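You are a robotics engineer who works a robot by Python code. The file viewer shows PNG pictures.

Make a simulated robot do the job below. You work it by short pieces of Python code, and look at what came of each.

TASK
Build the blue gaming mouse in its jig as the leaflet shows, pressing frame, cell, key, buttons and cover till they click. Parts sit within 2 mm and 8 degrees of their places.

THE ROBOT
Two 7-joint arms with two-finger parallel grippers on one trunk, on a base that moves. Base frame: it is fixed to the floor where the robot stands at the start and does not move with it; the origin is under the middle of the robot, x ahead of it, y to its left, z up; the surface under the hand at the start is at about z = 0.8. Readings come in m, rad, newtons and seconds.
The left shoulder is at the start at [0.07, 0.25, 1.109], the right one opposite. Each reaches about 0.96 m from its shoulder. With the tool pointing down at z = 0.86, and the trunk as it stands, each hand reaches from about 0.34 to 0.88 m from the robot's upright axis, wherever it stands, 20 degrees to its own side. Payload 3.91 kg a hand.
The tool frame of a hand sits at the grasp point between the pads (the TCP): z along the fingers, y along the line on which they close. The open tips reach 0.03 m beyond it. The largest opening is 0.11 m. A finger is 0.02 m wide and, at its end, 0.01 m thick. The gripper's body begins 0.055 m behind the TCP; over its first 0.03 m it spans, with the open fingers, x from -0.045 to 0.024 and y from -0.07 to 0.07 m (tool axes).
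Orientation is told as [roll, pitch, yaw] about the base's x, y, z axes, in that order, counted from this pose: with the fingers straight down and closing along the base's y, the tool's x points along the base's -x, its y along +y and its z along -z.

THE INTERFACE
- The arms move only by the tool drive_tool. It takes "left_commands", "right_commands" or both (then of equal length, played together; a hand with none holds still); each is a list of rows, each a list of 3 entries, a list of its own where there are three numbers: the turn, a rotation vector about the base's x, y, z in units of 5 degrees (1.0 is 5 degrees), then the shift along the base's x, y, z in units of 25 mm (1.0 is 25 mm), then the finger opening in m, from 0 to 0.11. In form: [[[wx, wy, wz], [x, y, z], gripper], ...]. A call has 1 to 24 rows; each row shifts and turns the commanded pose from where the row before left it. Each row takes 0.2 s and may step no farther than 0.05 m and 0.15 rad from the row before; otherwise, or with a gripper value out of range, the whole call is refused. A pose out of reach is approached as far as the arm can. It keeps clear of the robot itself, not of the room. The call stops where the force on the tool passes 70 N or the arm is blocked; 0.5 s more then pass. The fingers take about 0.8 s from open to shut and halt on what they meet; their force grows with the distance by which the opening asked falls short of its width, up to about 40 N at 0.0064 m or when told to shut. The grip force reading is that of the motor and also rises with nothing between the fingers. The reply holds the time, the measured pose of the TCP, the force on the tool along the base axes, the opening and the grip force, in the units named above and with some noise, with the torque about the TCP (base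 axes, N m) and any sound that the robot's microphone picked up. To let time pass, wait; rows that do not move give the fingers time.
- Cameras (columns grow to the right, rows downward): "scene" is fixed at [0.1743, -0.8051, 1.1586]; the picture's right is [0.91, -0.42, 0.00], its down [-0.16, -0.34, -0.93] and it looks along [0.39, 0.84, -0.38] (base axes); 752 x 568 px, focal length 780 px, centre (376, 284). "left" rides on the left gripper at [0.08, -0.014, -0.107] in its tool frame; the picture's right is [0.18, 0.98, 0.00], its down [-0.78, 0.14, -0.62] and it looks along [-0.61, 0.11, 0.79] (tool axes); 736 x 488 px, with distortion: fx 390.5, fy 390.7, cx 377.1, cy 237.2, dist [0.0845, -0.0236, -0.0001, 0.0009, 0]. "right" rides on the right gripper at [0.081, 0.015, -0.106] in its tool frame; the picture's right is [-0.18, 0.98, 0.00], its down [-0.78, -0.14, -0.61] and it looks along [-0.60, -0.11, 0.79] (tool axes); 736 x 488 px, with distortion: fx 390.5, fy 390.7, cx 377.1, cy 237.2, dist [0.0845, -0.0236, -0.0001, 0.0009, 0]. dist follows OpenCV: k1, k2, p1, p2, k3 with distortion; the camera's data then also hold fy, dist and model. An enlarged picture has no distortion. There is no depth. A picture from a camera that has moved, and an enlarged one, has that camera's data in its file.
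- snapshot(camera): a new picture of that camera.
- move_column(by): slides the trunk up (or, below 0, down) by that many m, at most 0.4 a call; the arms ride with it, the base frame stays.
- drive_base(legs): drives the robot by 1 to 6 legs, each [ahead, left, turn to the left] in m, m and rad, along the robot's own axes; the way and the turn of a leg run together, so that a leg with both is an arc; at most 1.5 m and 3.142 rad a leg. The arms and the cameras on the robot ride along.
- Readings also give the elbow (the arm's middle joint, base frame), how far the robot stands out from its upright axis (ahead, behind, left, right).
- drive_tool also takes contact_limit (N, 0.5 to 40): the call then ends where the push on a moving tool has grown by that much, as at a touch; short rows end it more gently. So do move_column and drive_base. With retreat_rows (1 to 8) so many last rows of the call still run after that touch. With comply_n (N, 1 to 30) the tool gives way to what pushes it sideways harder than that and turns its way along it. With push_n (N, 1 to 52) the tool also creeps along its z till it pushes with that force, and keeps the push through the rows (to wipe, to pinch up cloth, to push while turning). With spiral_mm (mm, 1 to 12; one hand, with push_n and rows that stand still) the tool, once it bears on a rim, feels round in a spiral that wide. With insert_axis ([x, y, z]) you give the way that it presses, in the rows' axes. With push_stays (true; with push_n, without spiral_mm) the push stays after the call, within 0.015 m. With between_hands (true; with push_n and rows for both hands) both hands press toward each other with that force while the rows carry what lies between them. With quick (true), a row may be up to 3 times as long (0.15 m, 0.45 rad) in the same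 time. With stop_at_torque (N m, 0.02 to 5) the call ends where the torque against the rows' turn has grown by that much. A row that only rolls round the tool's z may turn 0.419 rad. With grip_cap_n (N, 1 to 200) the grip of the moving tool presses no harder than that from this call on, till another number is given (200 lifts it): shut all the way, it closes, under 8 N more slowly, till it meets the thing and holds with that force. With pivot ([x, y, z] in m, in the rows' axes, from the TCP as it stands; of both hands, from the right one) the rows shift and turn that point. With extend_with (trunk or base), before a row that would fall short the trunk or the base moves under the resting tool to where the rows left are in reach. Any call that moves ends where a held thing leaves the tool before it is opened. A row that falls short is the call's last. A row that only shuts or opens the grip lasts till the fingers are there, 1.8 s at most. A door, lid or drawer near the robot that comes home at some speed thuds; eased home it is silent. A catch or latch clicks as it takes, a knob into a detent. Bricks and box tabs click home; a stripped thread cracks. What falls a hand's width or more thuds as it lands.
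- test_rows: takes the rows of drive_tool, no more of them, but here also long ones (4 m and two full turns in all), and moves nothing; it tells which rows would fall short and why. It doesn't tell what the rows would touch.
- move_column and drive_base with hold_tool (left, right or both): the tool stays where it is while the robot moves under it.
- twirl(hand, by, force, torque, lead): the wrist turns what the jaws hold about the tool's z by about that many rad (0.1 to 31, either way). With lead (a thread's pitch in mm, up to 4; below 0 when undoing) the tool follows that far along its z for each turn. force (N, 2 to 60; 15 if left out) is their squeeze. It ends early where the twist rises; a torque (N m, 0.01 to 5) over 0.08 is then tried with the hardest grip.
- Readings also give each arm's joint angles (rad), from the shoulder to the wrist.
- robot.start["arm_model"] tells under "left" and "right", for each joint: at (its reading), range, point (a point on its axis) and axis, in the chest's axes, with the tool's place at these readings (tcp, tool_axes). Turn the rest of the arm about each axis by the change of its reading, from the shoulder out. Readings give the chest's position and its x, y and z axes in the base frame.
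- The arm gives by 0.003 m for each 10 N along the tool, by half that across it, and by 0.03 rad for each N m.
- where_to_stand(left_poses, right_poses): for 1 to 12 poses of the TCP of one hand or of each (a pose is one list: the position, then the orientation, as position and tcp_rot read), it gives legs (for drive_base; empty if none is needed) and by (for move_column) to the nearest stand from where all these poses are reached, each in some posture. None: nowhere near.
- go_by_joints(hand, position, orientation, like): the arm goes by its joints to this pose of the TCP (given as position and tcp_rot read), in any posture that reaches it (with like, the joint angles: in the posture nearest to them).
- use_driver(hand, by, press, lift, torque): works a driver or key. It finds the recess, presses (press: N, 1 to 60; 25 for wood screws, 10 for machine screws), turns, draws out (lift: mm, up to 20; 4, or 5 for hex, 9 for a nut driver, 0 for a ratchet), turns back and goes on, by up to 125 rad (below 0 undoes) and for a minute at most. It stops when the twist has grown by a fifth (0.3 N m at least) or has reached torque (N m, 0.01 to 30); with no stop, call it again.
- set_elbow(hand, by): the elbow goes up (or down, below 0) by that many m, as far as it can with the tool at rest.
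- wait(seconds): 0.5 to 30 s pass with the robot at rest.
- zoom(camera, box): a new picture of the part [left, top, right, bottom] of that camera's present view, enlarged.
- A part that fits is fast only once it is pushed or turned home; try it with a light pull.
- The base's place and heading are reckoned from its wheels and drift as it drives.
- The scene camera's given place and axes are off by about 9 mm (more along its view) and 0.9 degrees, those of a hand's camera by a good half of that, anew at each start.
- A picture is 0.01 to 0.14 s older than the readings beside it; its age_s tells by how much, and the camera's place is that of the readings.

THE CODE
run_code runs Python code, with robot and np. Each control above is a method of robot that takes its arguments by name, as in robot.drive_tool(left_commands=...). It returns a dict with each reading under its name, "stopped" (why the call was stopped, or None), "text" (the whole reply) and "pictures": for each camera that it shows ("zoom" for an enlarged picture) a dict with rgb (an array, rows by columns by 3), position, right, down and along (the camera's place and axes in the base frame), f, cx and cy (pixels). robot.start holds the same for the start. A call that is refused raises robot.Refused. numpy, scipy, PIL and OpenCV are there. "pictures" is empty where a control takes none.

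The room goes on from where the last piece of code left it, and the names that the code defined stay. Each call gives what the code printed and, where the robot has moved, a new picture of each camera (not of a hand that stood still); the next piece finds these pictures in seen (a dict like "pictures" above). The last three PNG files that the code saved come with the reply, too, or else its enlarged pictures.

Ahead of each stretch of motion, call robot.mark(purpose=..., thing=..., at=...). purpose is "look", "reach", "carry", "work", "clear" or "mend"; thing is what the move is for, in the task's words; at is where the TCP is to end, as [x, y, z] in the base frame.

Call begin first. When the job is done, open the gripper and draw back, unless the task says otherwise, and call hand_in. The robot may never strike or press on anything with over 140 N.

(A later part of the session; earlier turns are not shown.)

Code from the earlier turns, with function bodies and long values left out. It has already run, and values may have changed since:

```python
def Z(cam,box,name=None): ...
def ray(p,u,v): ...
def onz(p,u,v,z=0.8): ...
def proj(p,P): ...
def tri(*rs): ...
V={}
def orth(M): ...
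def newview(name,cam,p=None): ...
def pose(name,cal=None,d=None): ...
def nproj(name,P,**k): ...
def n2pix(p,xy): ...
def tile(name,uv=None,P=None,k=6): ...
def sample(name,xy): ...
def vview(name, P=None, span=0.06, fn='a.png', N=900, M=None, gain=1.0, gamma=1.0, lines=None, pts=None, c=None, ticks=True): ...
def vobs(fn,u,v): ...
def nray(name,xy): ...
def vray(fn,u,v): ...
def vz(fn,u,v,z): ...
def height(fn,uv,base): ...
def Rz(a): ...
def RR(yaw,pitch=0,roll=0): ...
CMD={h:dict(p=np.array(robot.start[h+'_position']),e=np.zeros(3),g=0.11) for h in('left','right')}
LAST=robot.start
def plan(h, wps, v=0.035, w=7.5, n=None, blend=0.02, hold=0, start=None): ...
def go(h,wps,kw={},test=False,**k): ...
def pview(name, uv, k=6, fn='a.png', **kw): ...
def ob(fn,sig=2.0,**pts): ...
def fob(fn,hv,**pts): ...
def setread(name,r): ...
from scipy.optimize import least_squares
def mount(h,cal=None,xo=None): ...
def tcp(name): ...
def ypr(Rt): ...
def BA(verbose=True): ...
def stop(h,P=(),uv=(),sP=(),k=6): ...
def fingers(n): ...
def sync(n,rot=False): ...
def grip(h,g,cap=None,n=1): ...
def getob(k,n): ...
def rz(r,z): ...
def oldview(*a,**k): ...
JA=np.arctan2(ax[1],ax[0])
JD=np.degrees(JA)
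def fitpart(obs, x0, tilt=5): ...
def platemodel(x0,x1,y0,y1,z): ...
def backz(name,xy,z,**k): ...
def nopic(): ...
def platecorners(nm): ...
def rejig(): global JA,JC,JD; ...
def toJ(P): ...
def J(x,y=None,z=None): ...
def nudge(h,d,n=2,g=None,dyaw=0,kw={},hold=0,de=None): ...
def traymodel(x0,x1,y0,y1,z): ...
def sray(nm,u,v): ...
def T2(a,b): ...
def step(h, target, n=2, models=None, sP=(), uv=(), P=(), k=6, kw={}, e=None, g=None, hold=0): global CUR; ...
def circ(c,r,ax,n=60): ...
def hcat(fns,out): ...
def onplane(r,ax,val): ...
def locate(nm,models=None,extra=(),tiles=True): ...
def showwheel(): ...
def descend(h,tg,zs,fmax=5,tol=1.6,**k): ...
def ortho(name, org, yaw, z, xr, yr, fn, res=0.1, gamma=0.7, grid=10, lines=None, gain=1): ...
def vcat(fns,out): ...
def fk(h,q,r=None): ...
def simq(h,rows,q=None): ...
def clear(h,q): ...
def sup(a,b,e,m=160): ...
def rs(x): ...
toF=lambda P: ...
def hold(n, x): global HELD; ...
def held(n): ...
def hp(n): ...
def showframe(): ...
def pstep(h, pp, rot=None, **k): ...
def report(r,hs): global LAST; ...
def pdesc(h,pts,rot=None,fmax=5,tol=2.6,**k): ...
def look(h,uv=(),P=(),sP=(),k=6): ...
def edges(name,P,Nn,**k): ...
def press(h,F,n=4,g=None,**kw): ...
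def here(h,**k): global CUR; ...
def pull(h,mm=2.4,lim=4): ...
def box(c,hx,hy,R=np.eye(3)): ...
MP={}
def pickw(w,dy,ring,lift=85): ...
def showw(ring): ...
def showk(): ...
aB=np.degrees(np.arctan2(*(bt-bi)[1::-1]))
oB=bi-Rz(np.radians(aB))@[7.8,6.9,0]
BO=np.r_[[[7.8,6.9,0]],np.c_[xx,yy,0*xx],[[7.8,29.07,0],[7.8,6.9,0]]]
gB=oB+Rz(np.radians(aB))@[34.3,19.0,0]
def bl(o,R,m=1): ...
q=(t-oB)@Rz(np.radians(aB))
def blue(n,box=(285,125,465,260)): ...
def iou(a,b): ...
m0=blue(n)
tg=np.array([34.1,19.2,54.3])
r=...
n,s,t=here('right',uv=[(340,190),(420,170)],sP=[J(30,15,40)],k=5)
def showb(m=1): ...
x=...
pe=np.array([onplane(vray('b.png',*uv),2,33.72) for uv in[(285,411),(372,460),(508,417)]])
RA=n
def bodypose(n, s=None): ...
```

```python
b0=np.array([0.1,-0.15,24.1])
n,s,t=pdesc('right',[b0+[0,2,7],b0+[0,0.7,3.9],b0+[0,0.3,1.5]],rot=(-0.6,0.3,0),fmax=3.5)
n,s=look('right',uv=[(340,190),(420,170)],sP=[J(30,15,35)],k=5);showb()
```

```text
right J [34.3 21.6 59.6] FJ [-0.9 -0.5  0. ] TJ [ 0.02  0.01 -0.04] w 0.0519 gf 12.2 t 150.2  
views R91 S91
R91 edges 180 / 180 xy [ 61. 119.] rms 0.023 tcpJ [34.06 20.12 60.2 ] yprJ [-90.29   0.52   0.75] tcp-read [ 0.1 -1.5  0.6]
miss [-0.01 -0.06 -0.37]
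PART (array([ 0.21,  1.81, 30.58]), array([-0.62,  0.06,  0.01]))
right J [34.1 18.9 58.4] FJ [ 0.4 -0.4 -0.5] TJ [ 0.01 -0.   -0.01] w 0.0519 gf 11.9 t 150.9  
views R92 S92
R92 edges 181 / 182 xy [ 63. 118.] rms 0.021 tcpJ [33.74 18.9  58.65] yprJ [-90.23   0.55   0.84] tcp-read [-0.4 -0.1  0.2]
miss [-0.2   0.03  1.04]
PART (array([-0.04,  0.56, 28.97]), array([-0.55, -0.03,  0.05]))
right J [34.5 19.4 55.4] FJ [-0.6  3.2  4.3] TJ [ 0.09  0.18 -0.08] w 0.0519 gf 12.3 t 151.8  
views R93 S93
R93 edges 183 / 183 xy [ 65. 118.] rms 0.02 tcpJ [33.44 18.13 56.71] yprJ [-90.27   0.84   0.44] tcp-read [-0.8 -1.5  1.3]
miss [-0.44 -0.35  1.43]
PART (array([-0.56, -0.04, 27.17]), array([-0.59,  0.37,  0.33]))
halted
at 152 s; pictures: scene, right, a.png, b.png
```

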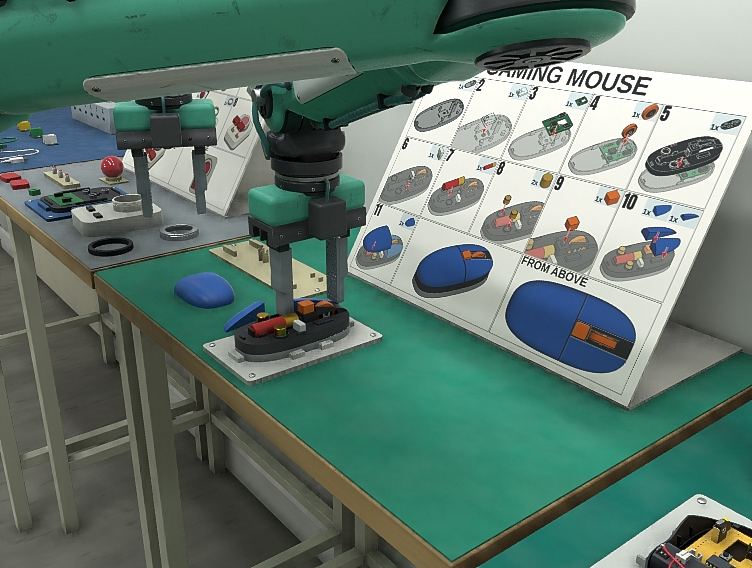

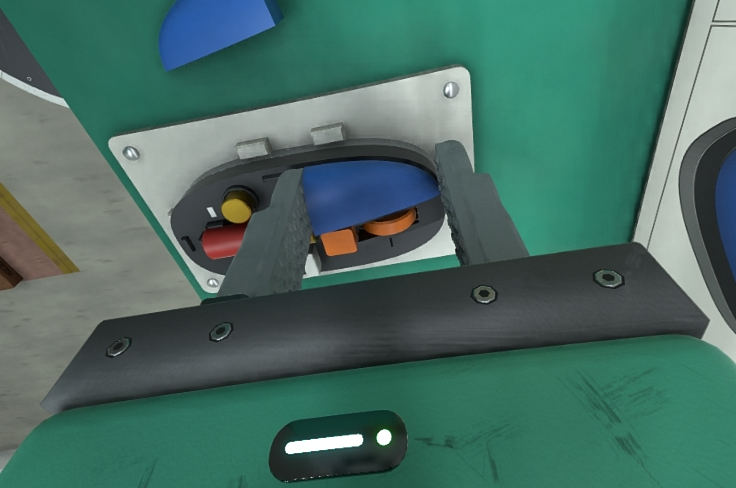

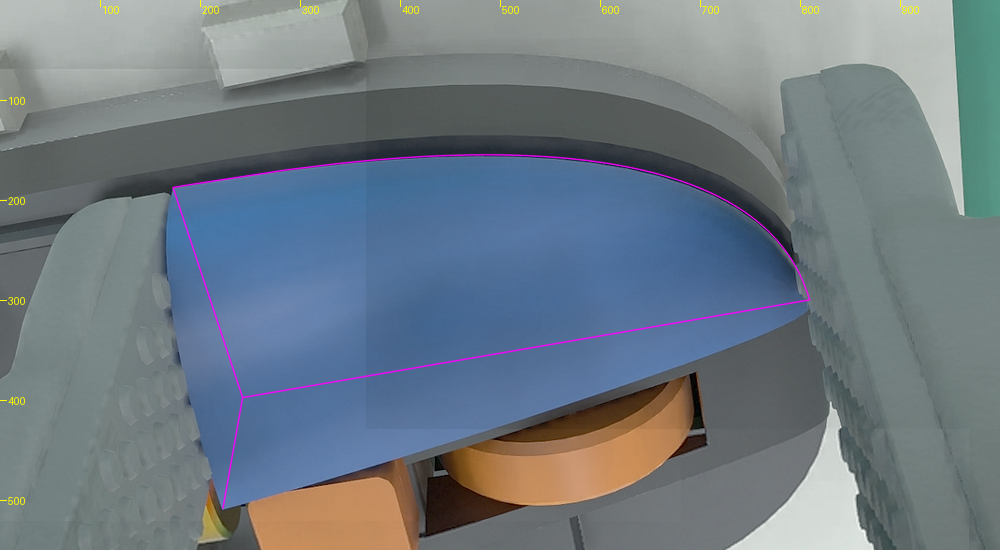

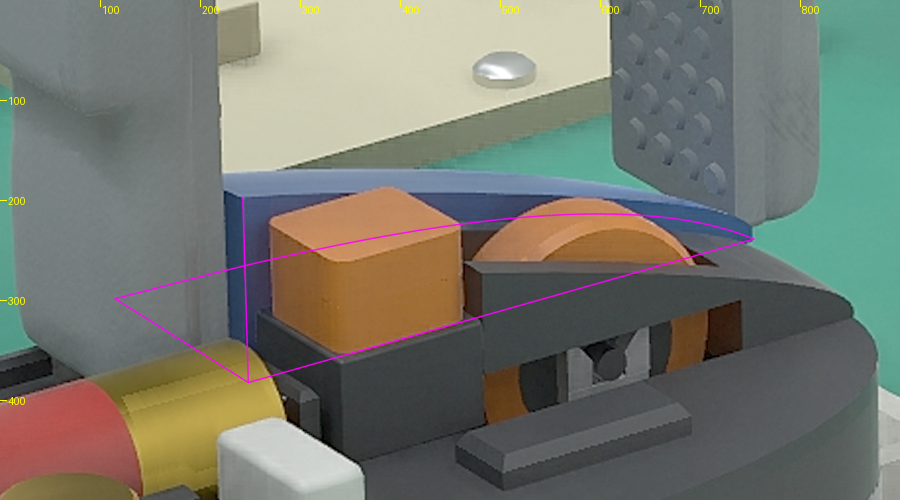

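```python
r=nudge('right',[1.1,0.7,-0.6],n=2)
n,s,t=here('right',uv=[(340,190),(420,170)],sP=[J(30,15,35)],k=5); print(hp(n));showb()
```

```text
right J [35.1 19.7 55.2] FJ [-1.1  1.8  4.6] TJ [ 0.13  0.18 -0.04] w 0.0519 gf 12.0 t 152.4  
views R94 S94
R94 edges 181 / 181 xy [ 63. 118.] rms 0.029 tcpJ [34.3  18.36 56.55] yprJ [-90.27   0.81   0.39] tcp-read [-0.5 -1.5  1.3]
(array([ 0.27,  0.18, 27.06]), array([-0.59,  0.42,  0.3 ]))
at 153 s; pictures: scene, a.png, b.png
```

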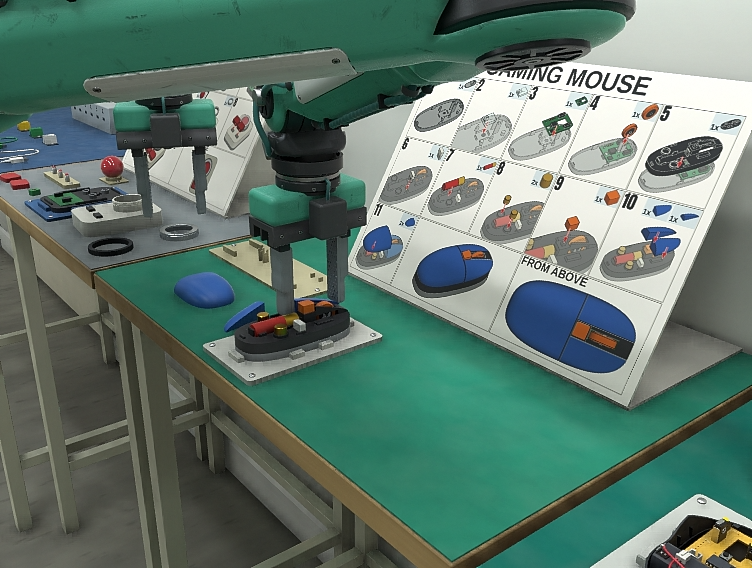

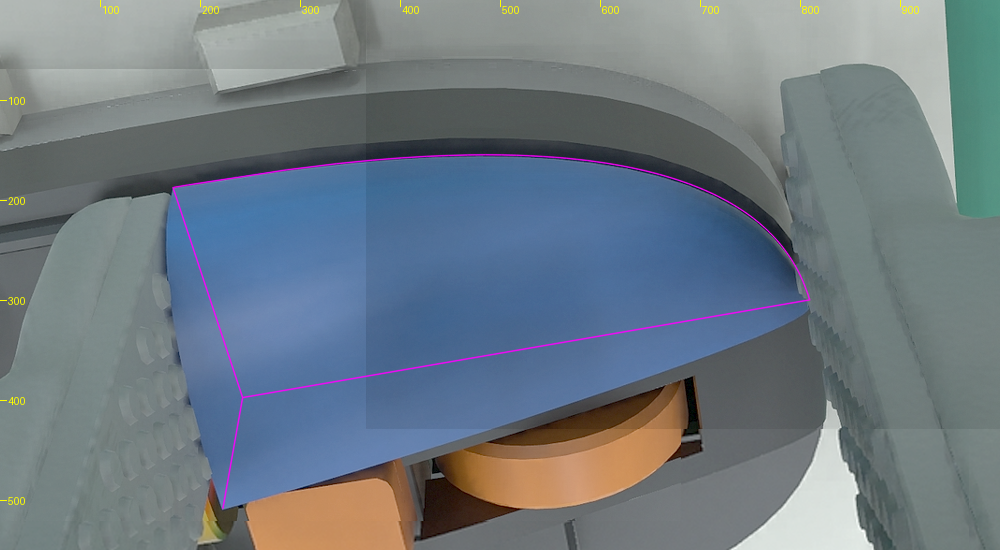

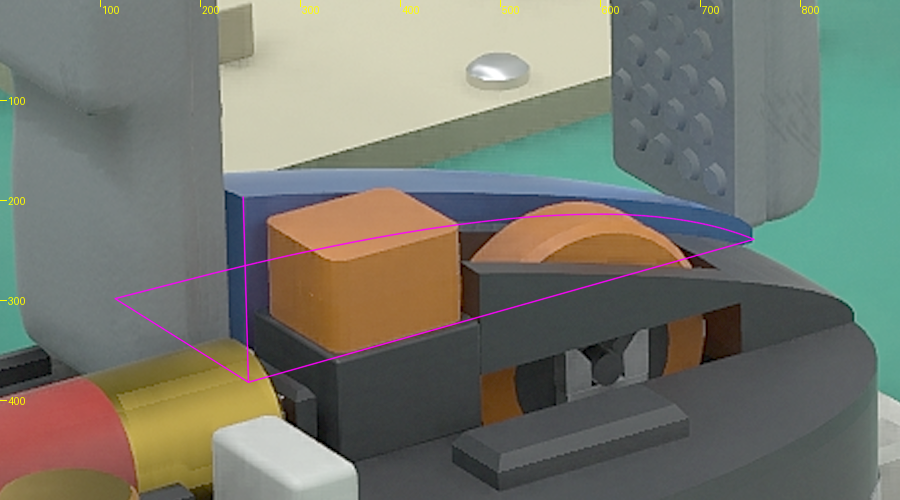

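```python
bodypose(n,s)
r=nudge('right',[0,0.3,1.3],n=1)
r=grip('right',0.058)
n,s,t=here('right',uv=[(340,190),(420,170)],sP=[J(30,15,35),J(-20,15,35)],k=5); b=bodypose(n,s)
hold(n,np.r_[b[0],b[1],24.2,b[2],0,0]);showb()
```

```text
body [ 0.29 -0.1  -1.3 ] 147 0.03
right J [34.8 18.3 55.2] FJ [-0.4 -0.5  2.6] TJ [-0.02  0.07  0.02] w 0.0519 gf 12.2 t 153.4  
right J [34.9 18.5 55.5] FJ [-0.2  0.5  3.6] TJ [ 0.05  0.07 -0.03] w 0.058 gf 0.1 t 154.4  {'right_mean force': [0.13, 0.51, 3.25]}
views R95 S95
R95 edges 179 / 179 xy [ 57. 122.] rms 0.024 tcpJ [34.44 18.56 56.95] yprJ [-90.27   0.43   0.7 ] tcp-read [-0.4 -0.1  1.4]
body [ 0.19 -0.08 -0.17] 162 0.06
at 156 s; pictures: scene, right, a.png, b.png
```

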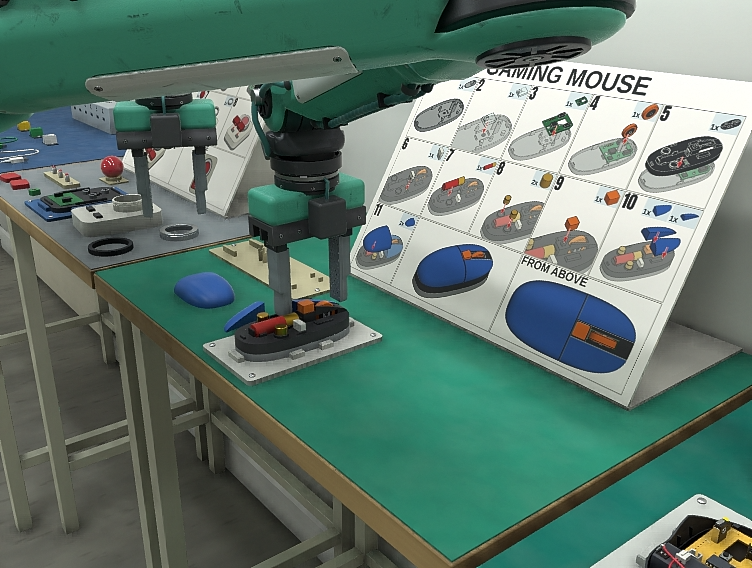

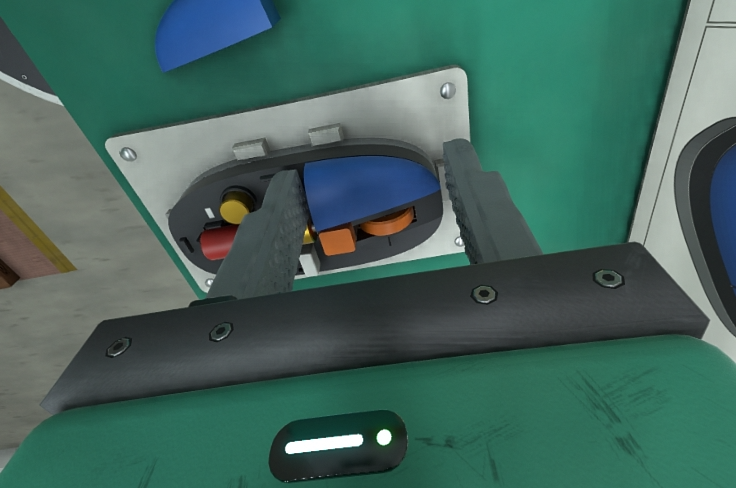

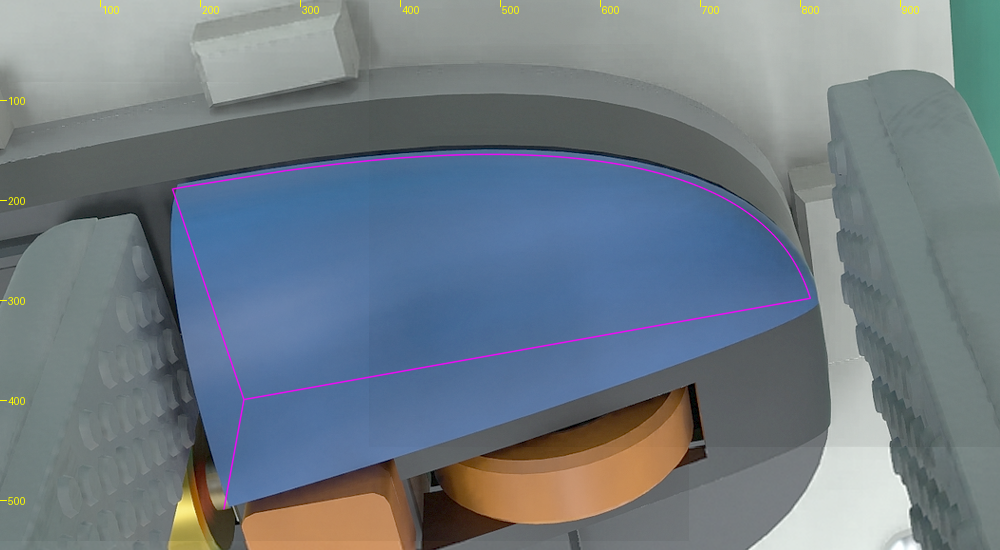

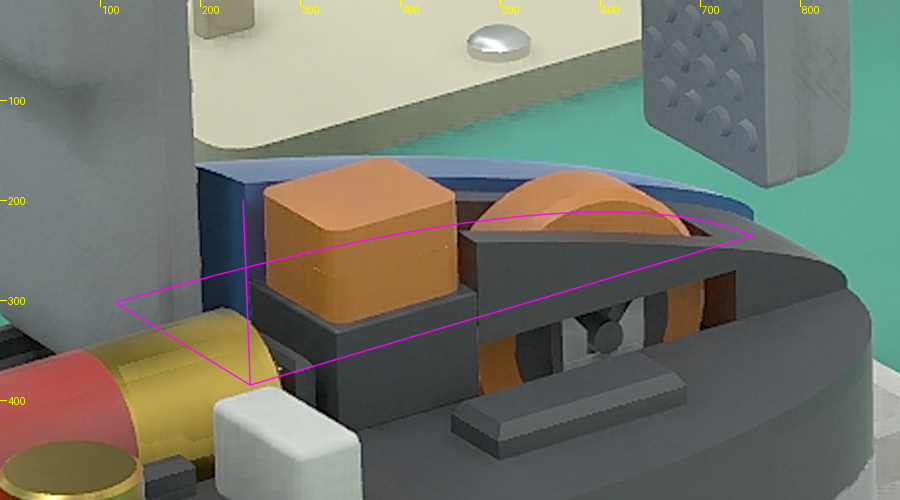

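```python
sync(n); CMD['right']['p'][2]-=0.001
robot.mark(purpose='work',thing='left button',at=J(35,23,68).tolist())
r=go('right',[(J(34.5,20.5,66),None,0.06),(J(35,23,77),JD-90,0.06)],n=3)
r=grip('right',0.002,cap=20)
if toJ(r['right_position'])[2]>72 and r['right_gripper_width']<0.005 and np.abs(toJ(r['right_position'])[:2]-[35,23]).max()<2.6:
    r=press('right',14,n=6)
n,s,t=here('right',uv=[(340,190),(420,170)],sP=[J(30,15,35),J(-20,15,35)],k=5); b=bodypose(n,s)
hold(n,np.r_[b[0],b[1],24.2,b[2],0,0]);showb()
```

```text
right J [36.6 24.1 75.1] FJ [-1.1 -0.4 -0.5] TJ [-0.01 -0.02 -0.01] w 0.061 gf 0.1 t 157.0  
right J [35.9 23.1 75.6] FJ [-0.7  0.3 -0.8] TJ [0.04 0.01 0.01] w 0.0001 gf 5.9 t 159.8  {'right_mean force': [0.03, 0.04, 0.16]}
right J [36.4 22.8 65.1] FJ [-4.7 -4.4 22.2] TJ [-0.35  0.45 -0.03] w 0.0001 gf 5.5 t 161.2  {'right_mean force': [-0.98, -1.38, 7.74], 'heard': 'snap'}
views R96 S96
R96 edges 203 / 204 xy [ 86. 117.] rms 0.048 tcpJ [35.61 22.52 65.34] yprJ [-90.2   -0.41  -0.06] tcp-read [-0.7 -0.4  0.2]
body [ 0.38  0.13 -0.98] 150 0.09
at 163 s; pictures: scene, right, a.png, b.png
```

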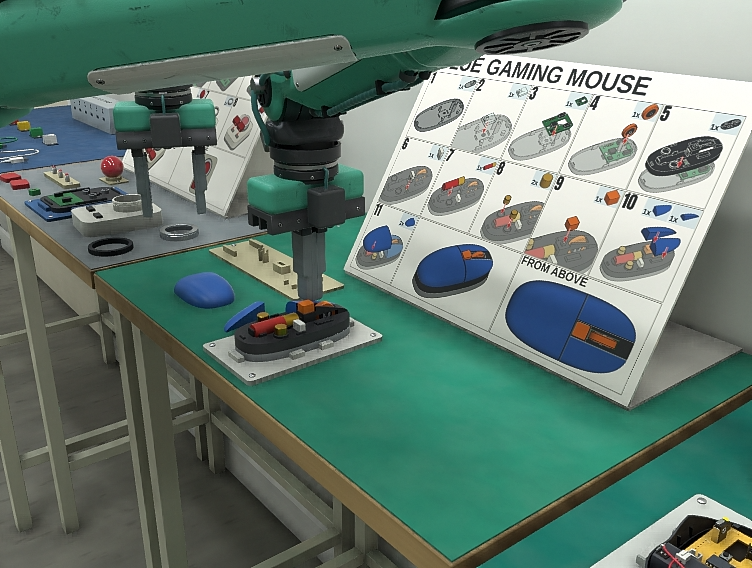

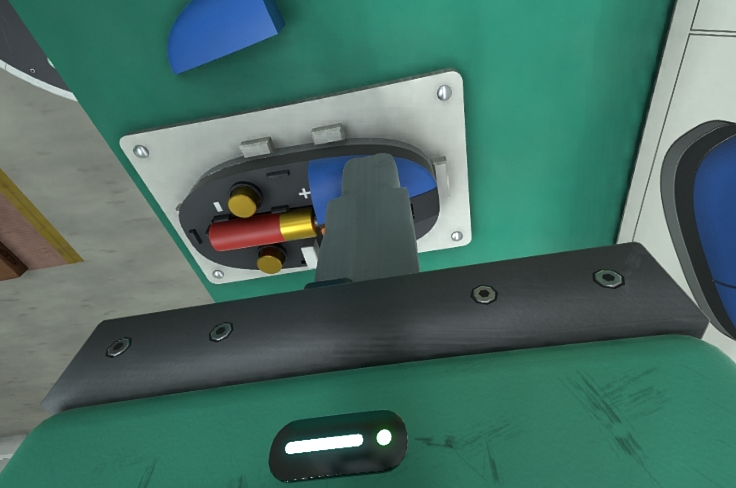

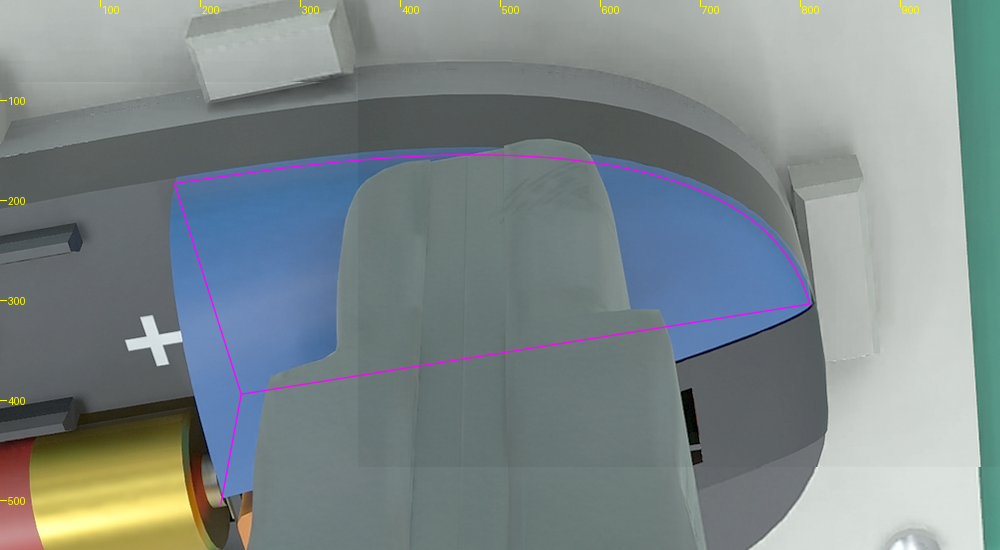

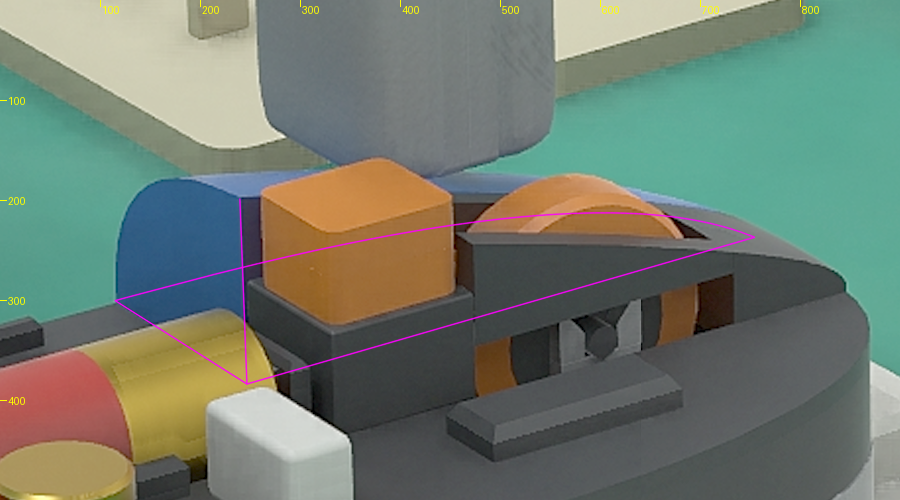

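```python
vview('S0',J(-14,70,6),0.06,'/tmp/b.jpg',N=900,M=650);vview('L51',J(-14,78,6),0.045,'/tmp/c.jpg',N=700,M=900)
xA=fitpart([('/tmp/b.jpg',732,275,(7.8,-6.9,0)),('/tmp/b.jpg',110,523,(61.15,-6.9,0)),('/tmp/b.jpg',721,41,(7.8,-6.9,17.5)),('/tmp/c.jpg',166,712,(7.8,-6.9,0)),('/tmp/c.jpg',230,865,(7.8,-6.9,17.5))],[20,70,0,190,0,0],tilt=0.05)
oA=xA[:3];aA=xA[3];RA_=Rz(np.radians(aA)); th=np.radians(21)
uA=np.array([np.cos(th),np.sin(th),0]);vA=np.array([np.sin(th),-np.cos(th),0]);C_=np.array([7.8,-28.85,0]);N_=np.array([61.15,-6.9,0])
gl=uA*(C_@uA+N_@uA)/2+vA*(N_@vA+7.3); print(gl,(N_-C_)@uA,(N_-C_)@vA)
gA=oA+RA_@gl+[0,0,30]; print(gA,[ (oA+RA_@(gl+a*uA+b*vA)).round(1) for a in(-45,45) for b in(-10,10)])
yA=aA+21-90-360; print(yA)
ortho(RA,oA,aA,0,(2,67),(-34,0),'a.png',res=0.1,lines=[BO*[1,-1,1]],gamma=0.8)
CMD['right']['p']=J(35.5,22.5,61); CMD['right']['g']=0.002
lr,lc=plan('left',[(J(gA+[2,60,75]),JD+yA+35,0.07),(J(gA+[0,3,45]),JD+yA,0.07),(J(gA+[0,1,9]),None,0.07)],n=21)
rr,rc=plan('right',[(J(35.5,22.5,100),None,0.002),(J(30,-260,150),None,0.06)],n=11); rr+=[[[0,0,0],[0,0,0],0.06]]*10
print(robot.test_rows(left_commands=lr,right_commands=rr)['text'])
```

```text
part [ 20.2   71.31   0.24 190.25  -0.01  -0.  ] res [0.3 0.7 0.6 0.6 0.2]
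[ 36.845  -24.0492   0.    ] 57.67269224614506 -1.373160253371811
[-20.3394  88.4256  30.244 ] [array([ 23.3, 103.2,   0.2]), array([ 12.9, 120.3,   0.2]), array([-53.6,  56.5,   0.2]), array([-64. ,  73.6,   0.2])]
-238.75250631096506
every row is in reach
at 166 s; pictures: scene, a.png
```

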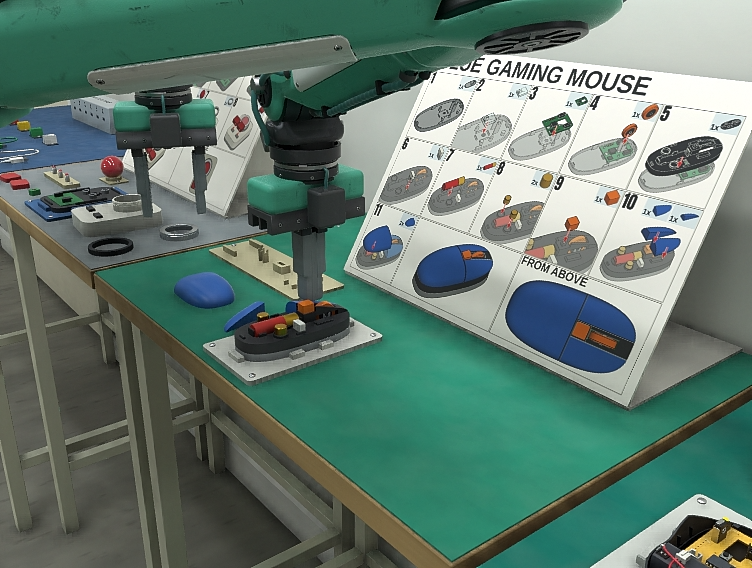

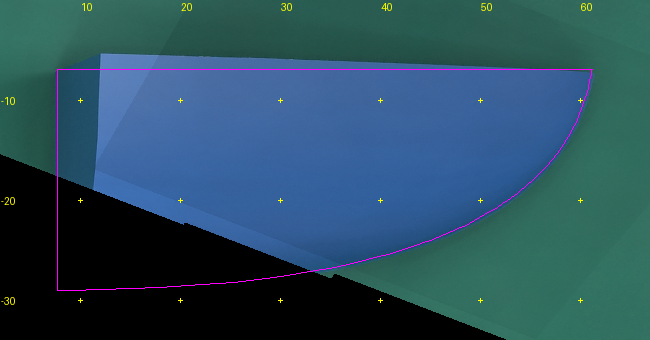

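```python
robot.mark(purpose='reach',thing='right button',at=J(gA).tolist())
r=robot.drive_tool(left_commands=lr,right_commands=rr);CMD['left']=lc;CMD['right']=rc;report(r,['left','right'])
n,s,t=here('left')
def inA(t): q=(t-oA)@RA_-gl; return np.array([q@uA,q@vA,t[2]-30]).round(2)
print(inA(t))
if abs(inA(t)[0])<4:
    n,s,t=step('left',gA+[0,0,1.4],n=3); print(inA(t))
n,s=look('left',uv=[(330,160),(430,160)],sP=[J(gA-[0,10,25])],k=4)
hold(n,xA);showb(-1)
```

```text
left J [-18.9  88.2  38.6] FJ [-0.3 -0.3  0.6] TJ [0.02 0.02 0.  ] w 0.0699 gf 0.2 t 170.7  
right J [  28.1 -261.2  148. ] FJ [-0.7 -0.2 -0.6] TJ [-0.    0.03 -0.02] w 0.06 gf 0.0 t 170.7  
views L97 S97
L97 edges 86 / 86 xy [35. 51.] rms 0.025 tcpJ [-19.75  88.26  38.93] yprJ [121.37  -0.29   0.09] tcp-read [-0.8 -0.1  0.3]
[-0.41 -0.44  8.93]
left J [-20.5  89.7  32.8] FJ [ 1.  -0.3 -0.1] TJ [ 0.04 -0.01  0.02] w 0.0699 gf 0.0 t 171.6  
views L98 S98
L98 edges 84 / 84 xy [33. 51.] rms 0.018 tcpJ [-21.32  88.56  33.32] yprJ [121.39  -0.2    0.07] tcp-read [-0.6 -1.3  0.5]
miss [-0.98  0.14  1.67]
[0.76 0.62 3.32]
at 172 s; pictures: scene, right, left, a.png, b.png
```

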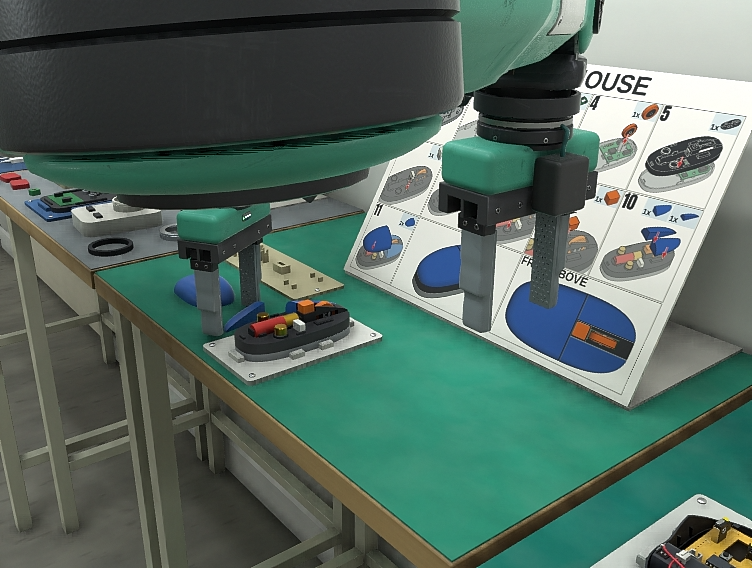

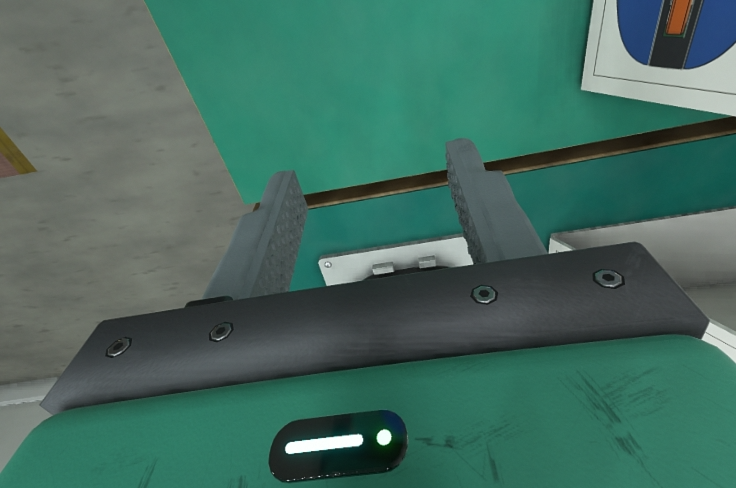

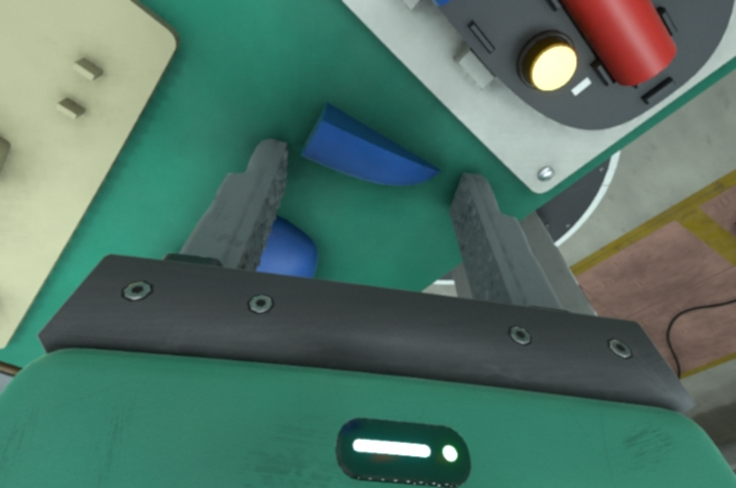

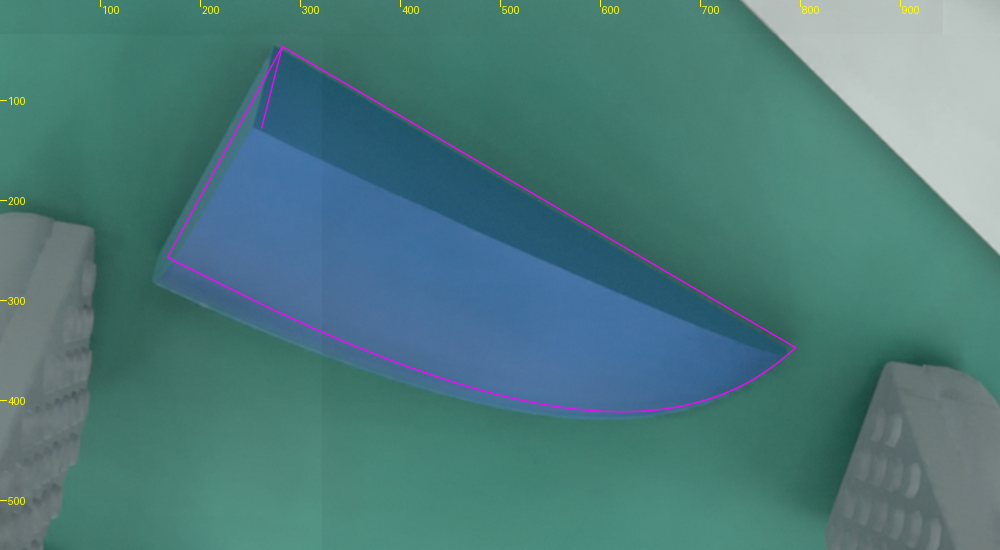

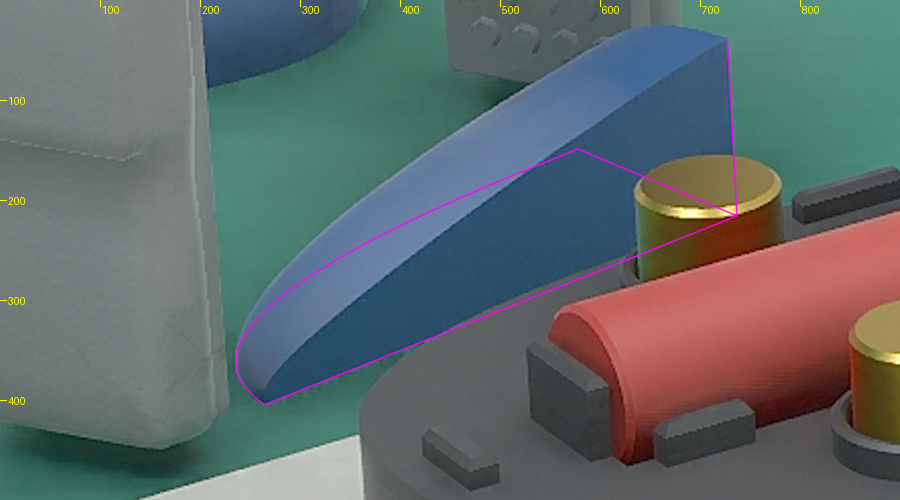

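```python
print(LAST['right_elbow'])
n,s,t=step('left',gA+RA_@(-0.5*uA-0.2*vA)+[0,0,0.1],n=2); print(inA(t))
if LAST['left_force'][2]<1.2 and inA(t)[2]>0.7:
    r=press('left',1.2,n=3); n,s,t=here('left'); print(inA(t))
if -2<inA(t)[1]<1.1 and inA(t)[2]<0.9:
    r=grip('left',0.0,cap=12)
    n,s,t=here('left'); m0=blue(n,(285,95,465,200))
    if r['left_gripper_width']>0.055:
        robot.mark(purpose='carry',thing='right button',at=J(gl+[0,0,56]).tolist())
        sync(n); r=nudge('left',[0,0,4.5],n=2); n,s,t=here('left'); print(iou(m0,blue(n,(285,95,465,200))))
n,s=look('left',uv=[(330,150),(430,160)],sP=[J(gA-[0,10,25])],k=4)
hold(n,np.r_[t-RA_@gl-[0,0,30],aA,0,0]);showb(-1)
```

```text
[0.2109, -0.622, 1.1628]
left J [-20.5  89.9  30. ] FJ [-0.9 -0.4  1.6] TJ [-0.   -0.06 -0.05] w 0.0698 gf 0.1 t 172.4  
views L99 S99
L99 edges 83 / 83 xy [32. 51.] rms 0.023 tcpJ [-20.88  89.16  30.67] yprJ [121.38  -0.22  -0.02] tcp-read [-0.2 -0.8  0.6]
miss [-1.08  0.65  0.33]
[0.08 0.91 0.67]
left J [-19.1  89.9  29.5] FJ [0.3 1.3 2.4] TJ [ 0.05 -0.09  0.07] w 0.0564 gf 11.5 t 173.8  {'left_mean force': [-0.38, 0.1, 2.34]}
views L100 S100
L100 edges 83 / 83 xy [32. 51.] rms 0.024 tcpJ [-20.07  89.42  30.61] yprJ [121.39  -0.29  -0.  ] tcp-read [-0.9 -0.7  1.1]
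left J [-21.   89.2  34.1] FJ [-0.1 -0.4  0.7] TJ [ 0.03 -0.02 -0.01] w 0.0564 gf 10.8 t 174.5  
views L101 S101
L101 edges 83 / 83 xy [33. 50.] rms 0.022 tcpJ [-21.36  89.07  34.23] yprJ [121.37  -0.26   0.01] tcp-read [-0.3 -0.2  0.1]
0.973568281938326
at 175 s; pictures: scene, left, a.png, b.png
```

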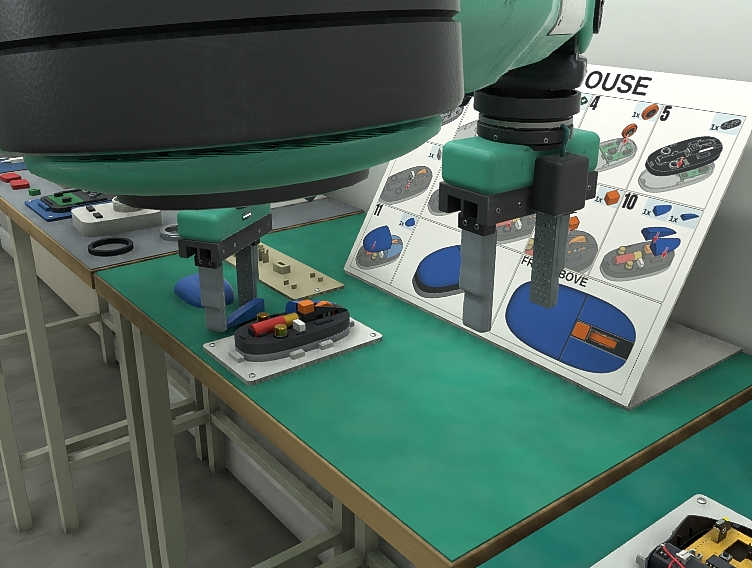

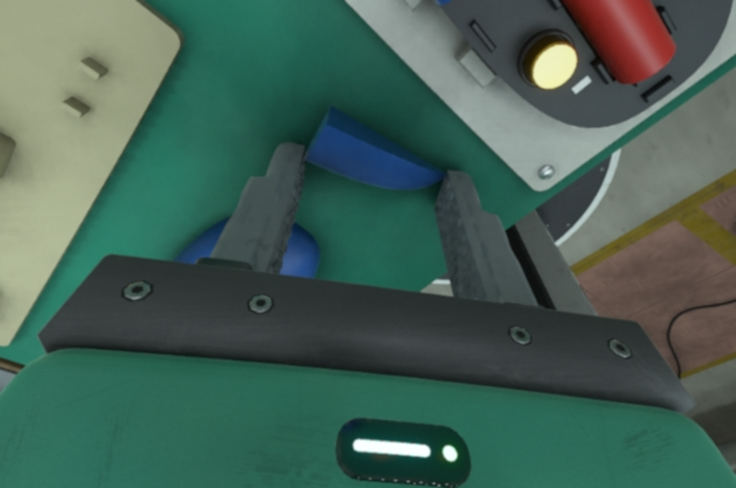

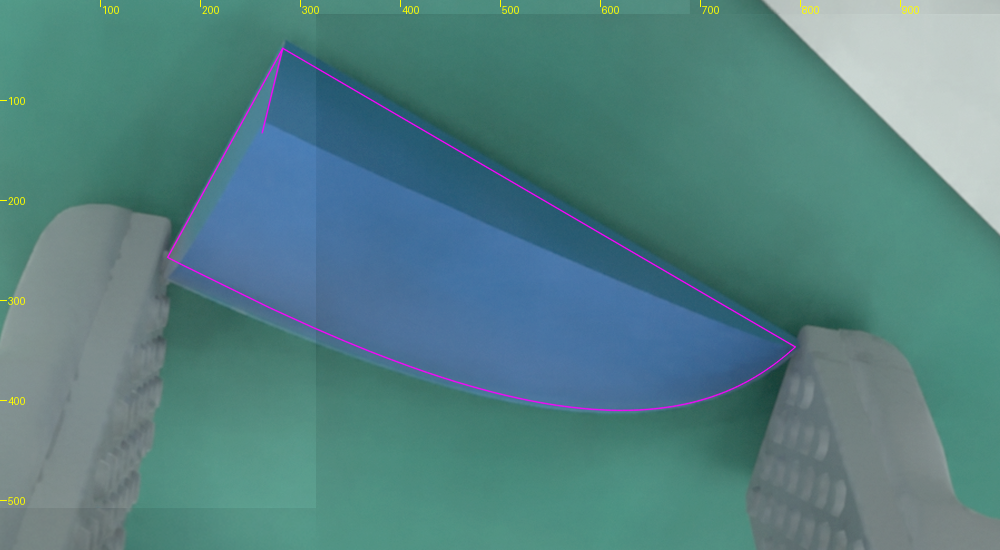

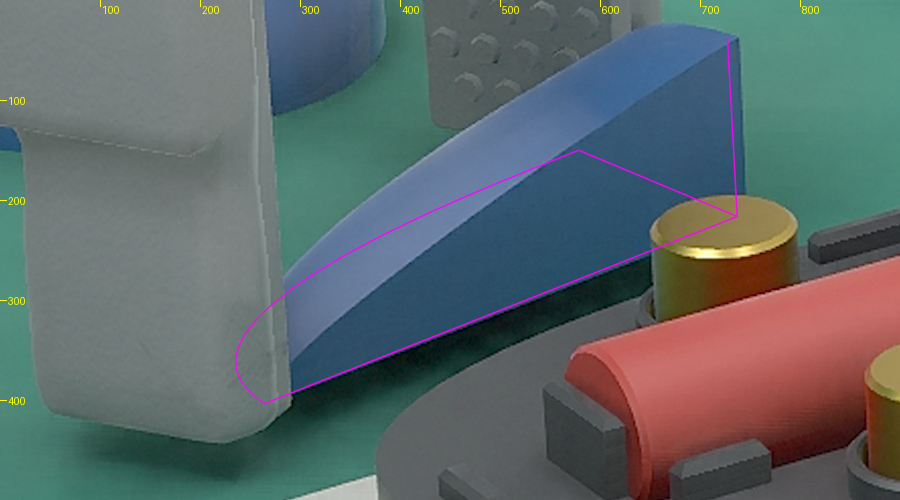

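```python
tg=gl+[0.6,-0.9,54.2]; yE=yA+360-aA-0.8
sync(n); WP=[(J(t+[0,0,30]),JD+yA+3,None),(J(t+[4,-6,56]),JD+yA+20,None),(J(tg+[0,-4,34]),JD+yE-3,None),(J(tg+[0,-3.5,13]),JD+yE,None)]
go('left',WP,test=True,n=24); r=go('left',WP,n=24)
n,s,t=here('left',uv=[(330,140),(430,160)],sP=[J(35,-15,35),J(-20,0,30)],k=4);print(hp(n));showb(-1)
```

```text
24 every row is in reach
left J [ 37.8 -28.2  66.7] FJ [-0.6 -0.8 -0.3] TJ [-0.01 -0.01  0.01] w 0.0564 gf 11.5 t 179.9  
views L102 S102
L102 edges 106 / 107 xy [43. 63.] rms 0.019 tcpJ [ 36.84 -28.93  66.03] yprJ [-69.5    0.14   0.53] tcp-read [-0.8 -0.9 -0.7]
(array([ 0.44, -4.18, 36.04]), array([-0.63, -0.34,  0.56]))
at 180 s; pictures: scene, left, a.png, b.png
```

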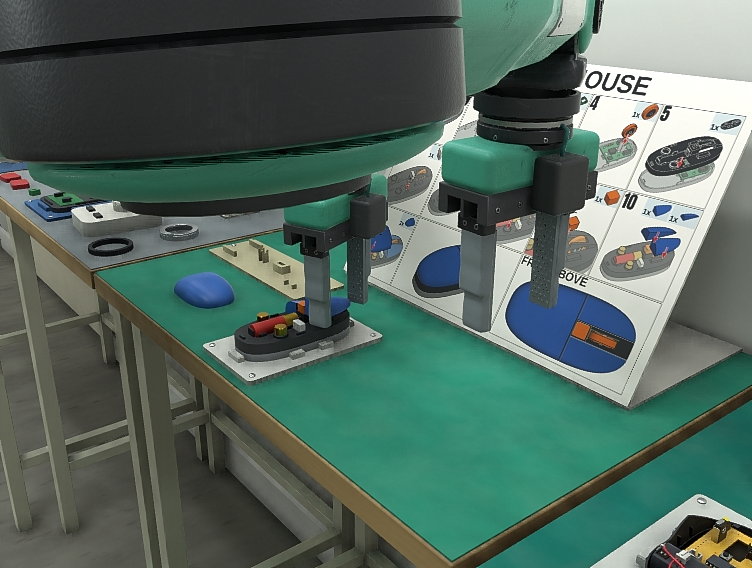

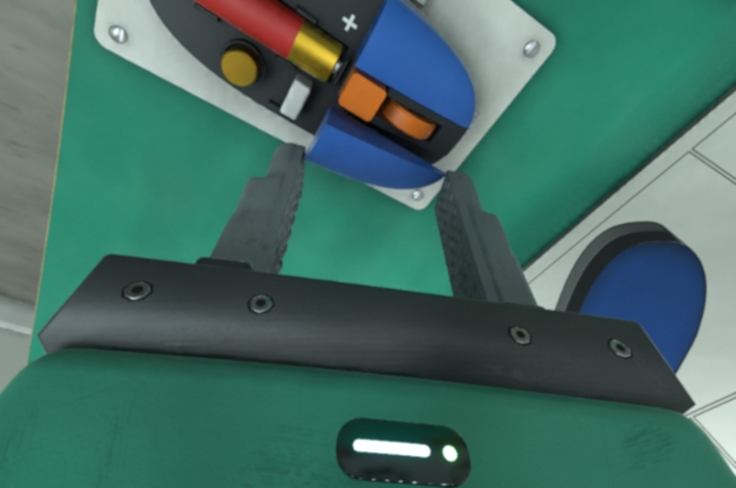

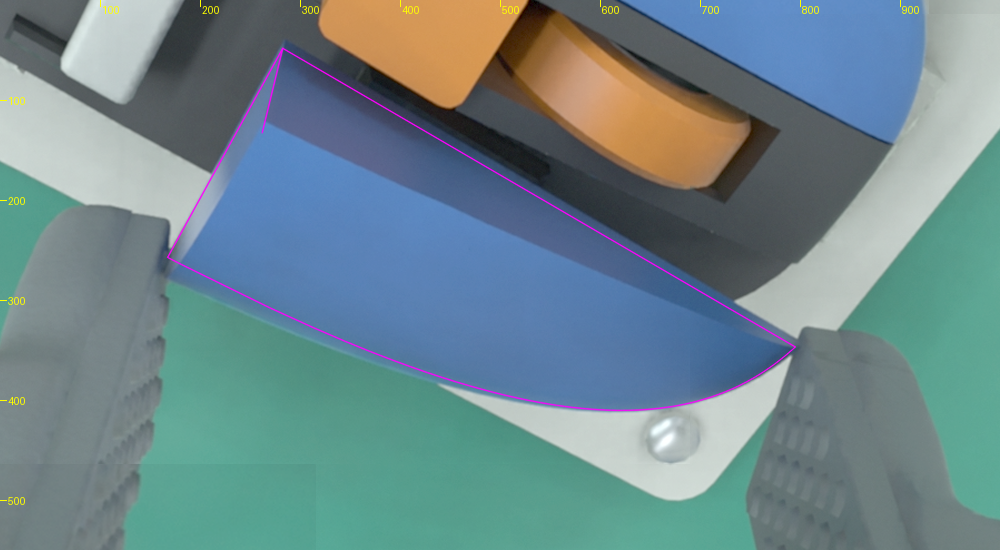

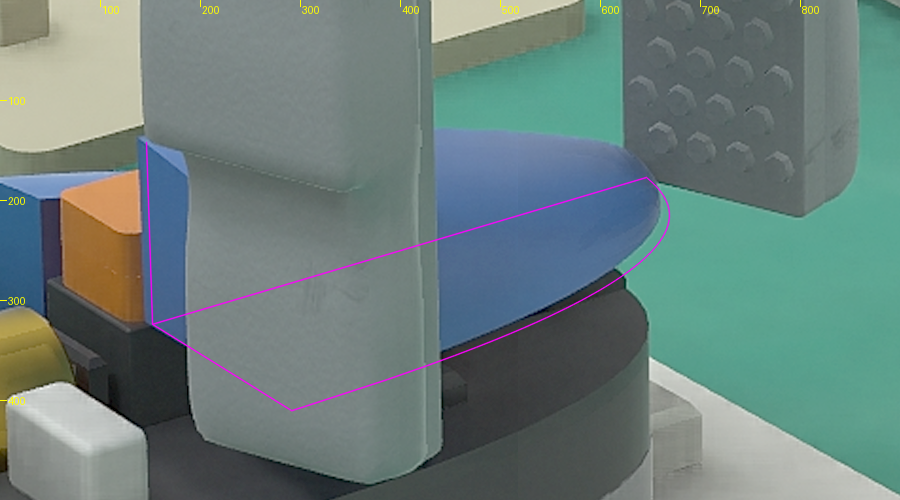

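```python
x=fitpart([('a.png',285,40,(7.8,-6.9,0)),('a.png',266,121,(7.8,-6.9,17.5)),('a.png',798,340,(61.15,-6.9,0)),('b.png',137,135,(7.8,-6.9,17.5)),('b.png',145,321,(7.8,-6.9,0)),('b.png',638,173,(61.15,-6.9,0))],[0,-4,36,0,0,0]);hold(n,x)
b=bodypose(n,s); print(onplane(vray('a.png',781,130),2,30.95),onplane(vray('a.png',725,204),2,30.95))
b0=np.array([b[0],b[1],24.2])
if np.abs(b).max()<1.5:
    n,s,t=pdesc('left',[b0+[0.2,-1.8,7],b0+[0.2,-0.7,4.2],b0+[0.2,-0.5,2.3]],rot=(b[2],0,0),fmax=2.5)
n,s=look('left',uv=[(330,140),(430,160)],sP=[J(35,-15,35),J(-20,0,30)],k=4);showb(-1);b=bodypose(n,s)
```

```text
part [ 0.19 -3.41 36.17 -0.59 -0.31 -0.52] res [0.3 0.2 0.2 0.4 0.6 0.2]
body [ 0.34  0.01 -1.3 ] 128 0.05
[49.7902  3.0047 30.95  ] [49.6297 -5.2291 30.95  ]
left J [ 37.4 -26.8  61.2] FJ [-0.1 -0.7 -0.5] TJ [0.03 0.02 0.01] w 0.0564 gf 11.4 t 180.6  
views L103 S103
L103 edges 120 / 121 xy [43. 77.] rms 0.023 tcpJ [ 38.02 -26.79  61.54] yprJ [-70.07   0.58   0.14] tcp-read [0.6 0.2 0.3]
miss [1.   1.24 0.91]
PART (array([ 1.36, -0.76, 32.15]), array([-1.15,  0.22, -0.24]))
left J [ 36.  -29.1  56.6] FJ [-0.3 -0.3  0.5] TJ [ 0.   -0.04  0.02] w 0.0564 gf 10.7 t 181.3  
views L104 S104
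L104 edges 114 / 114 xy [38. 76.] rms 0.021 tcpJ [ 36.15 -28.2   56.81] yprJ [-70.07   0.59   0.17] tcp-read [-0.1  0.9  0.2]
miss [-1.04 -1.49 -0.99]
PART (array([-0.49, -2.16, 27.41]), array([-1.15,  0.19, -0.22]))
left J [ 39.  -26.6  57.3] FJ [-0.2  0.6  0.1] TJ [-0.01 -0.02 -0.03] w 0.0564 gf 11.5 t 182.0  
views L105 S105
L105 edges 117 / 117 xy [40. 77.] rms 0.032 tcpJ [ 38.05 -26.27  56.91] yprJ [-70.04   0.59   0.17] tcp-read [-1.   0.1 -0.4]
miss [0.86 0.25 1.01]
PART (array([ 1.4 , -0.25, 27.51]), array([-1.13,  0.18, -0.23]))
body [ 0.46  0.05 -1.25] 107 0.08
at 182 s; pictures: scene, left, a.png, b.png
```

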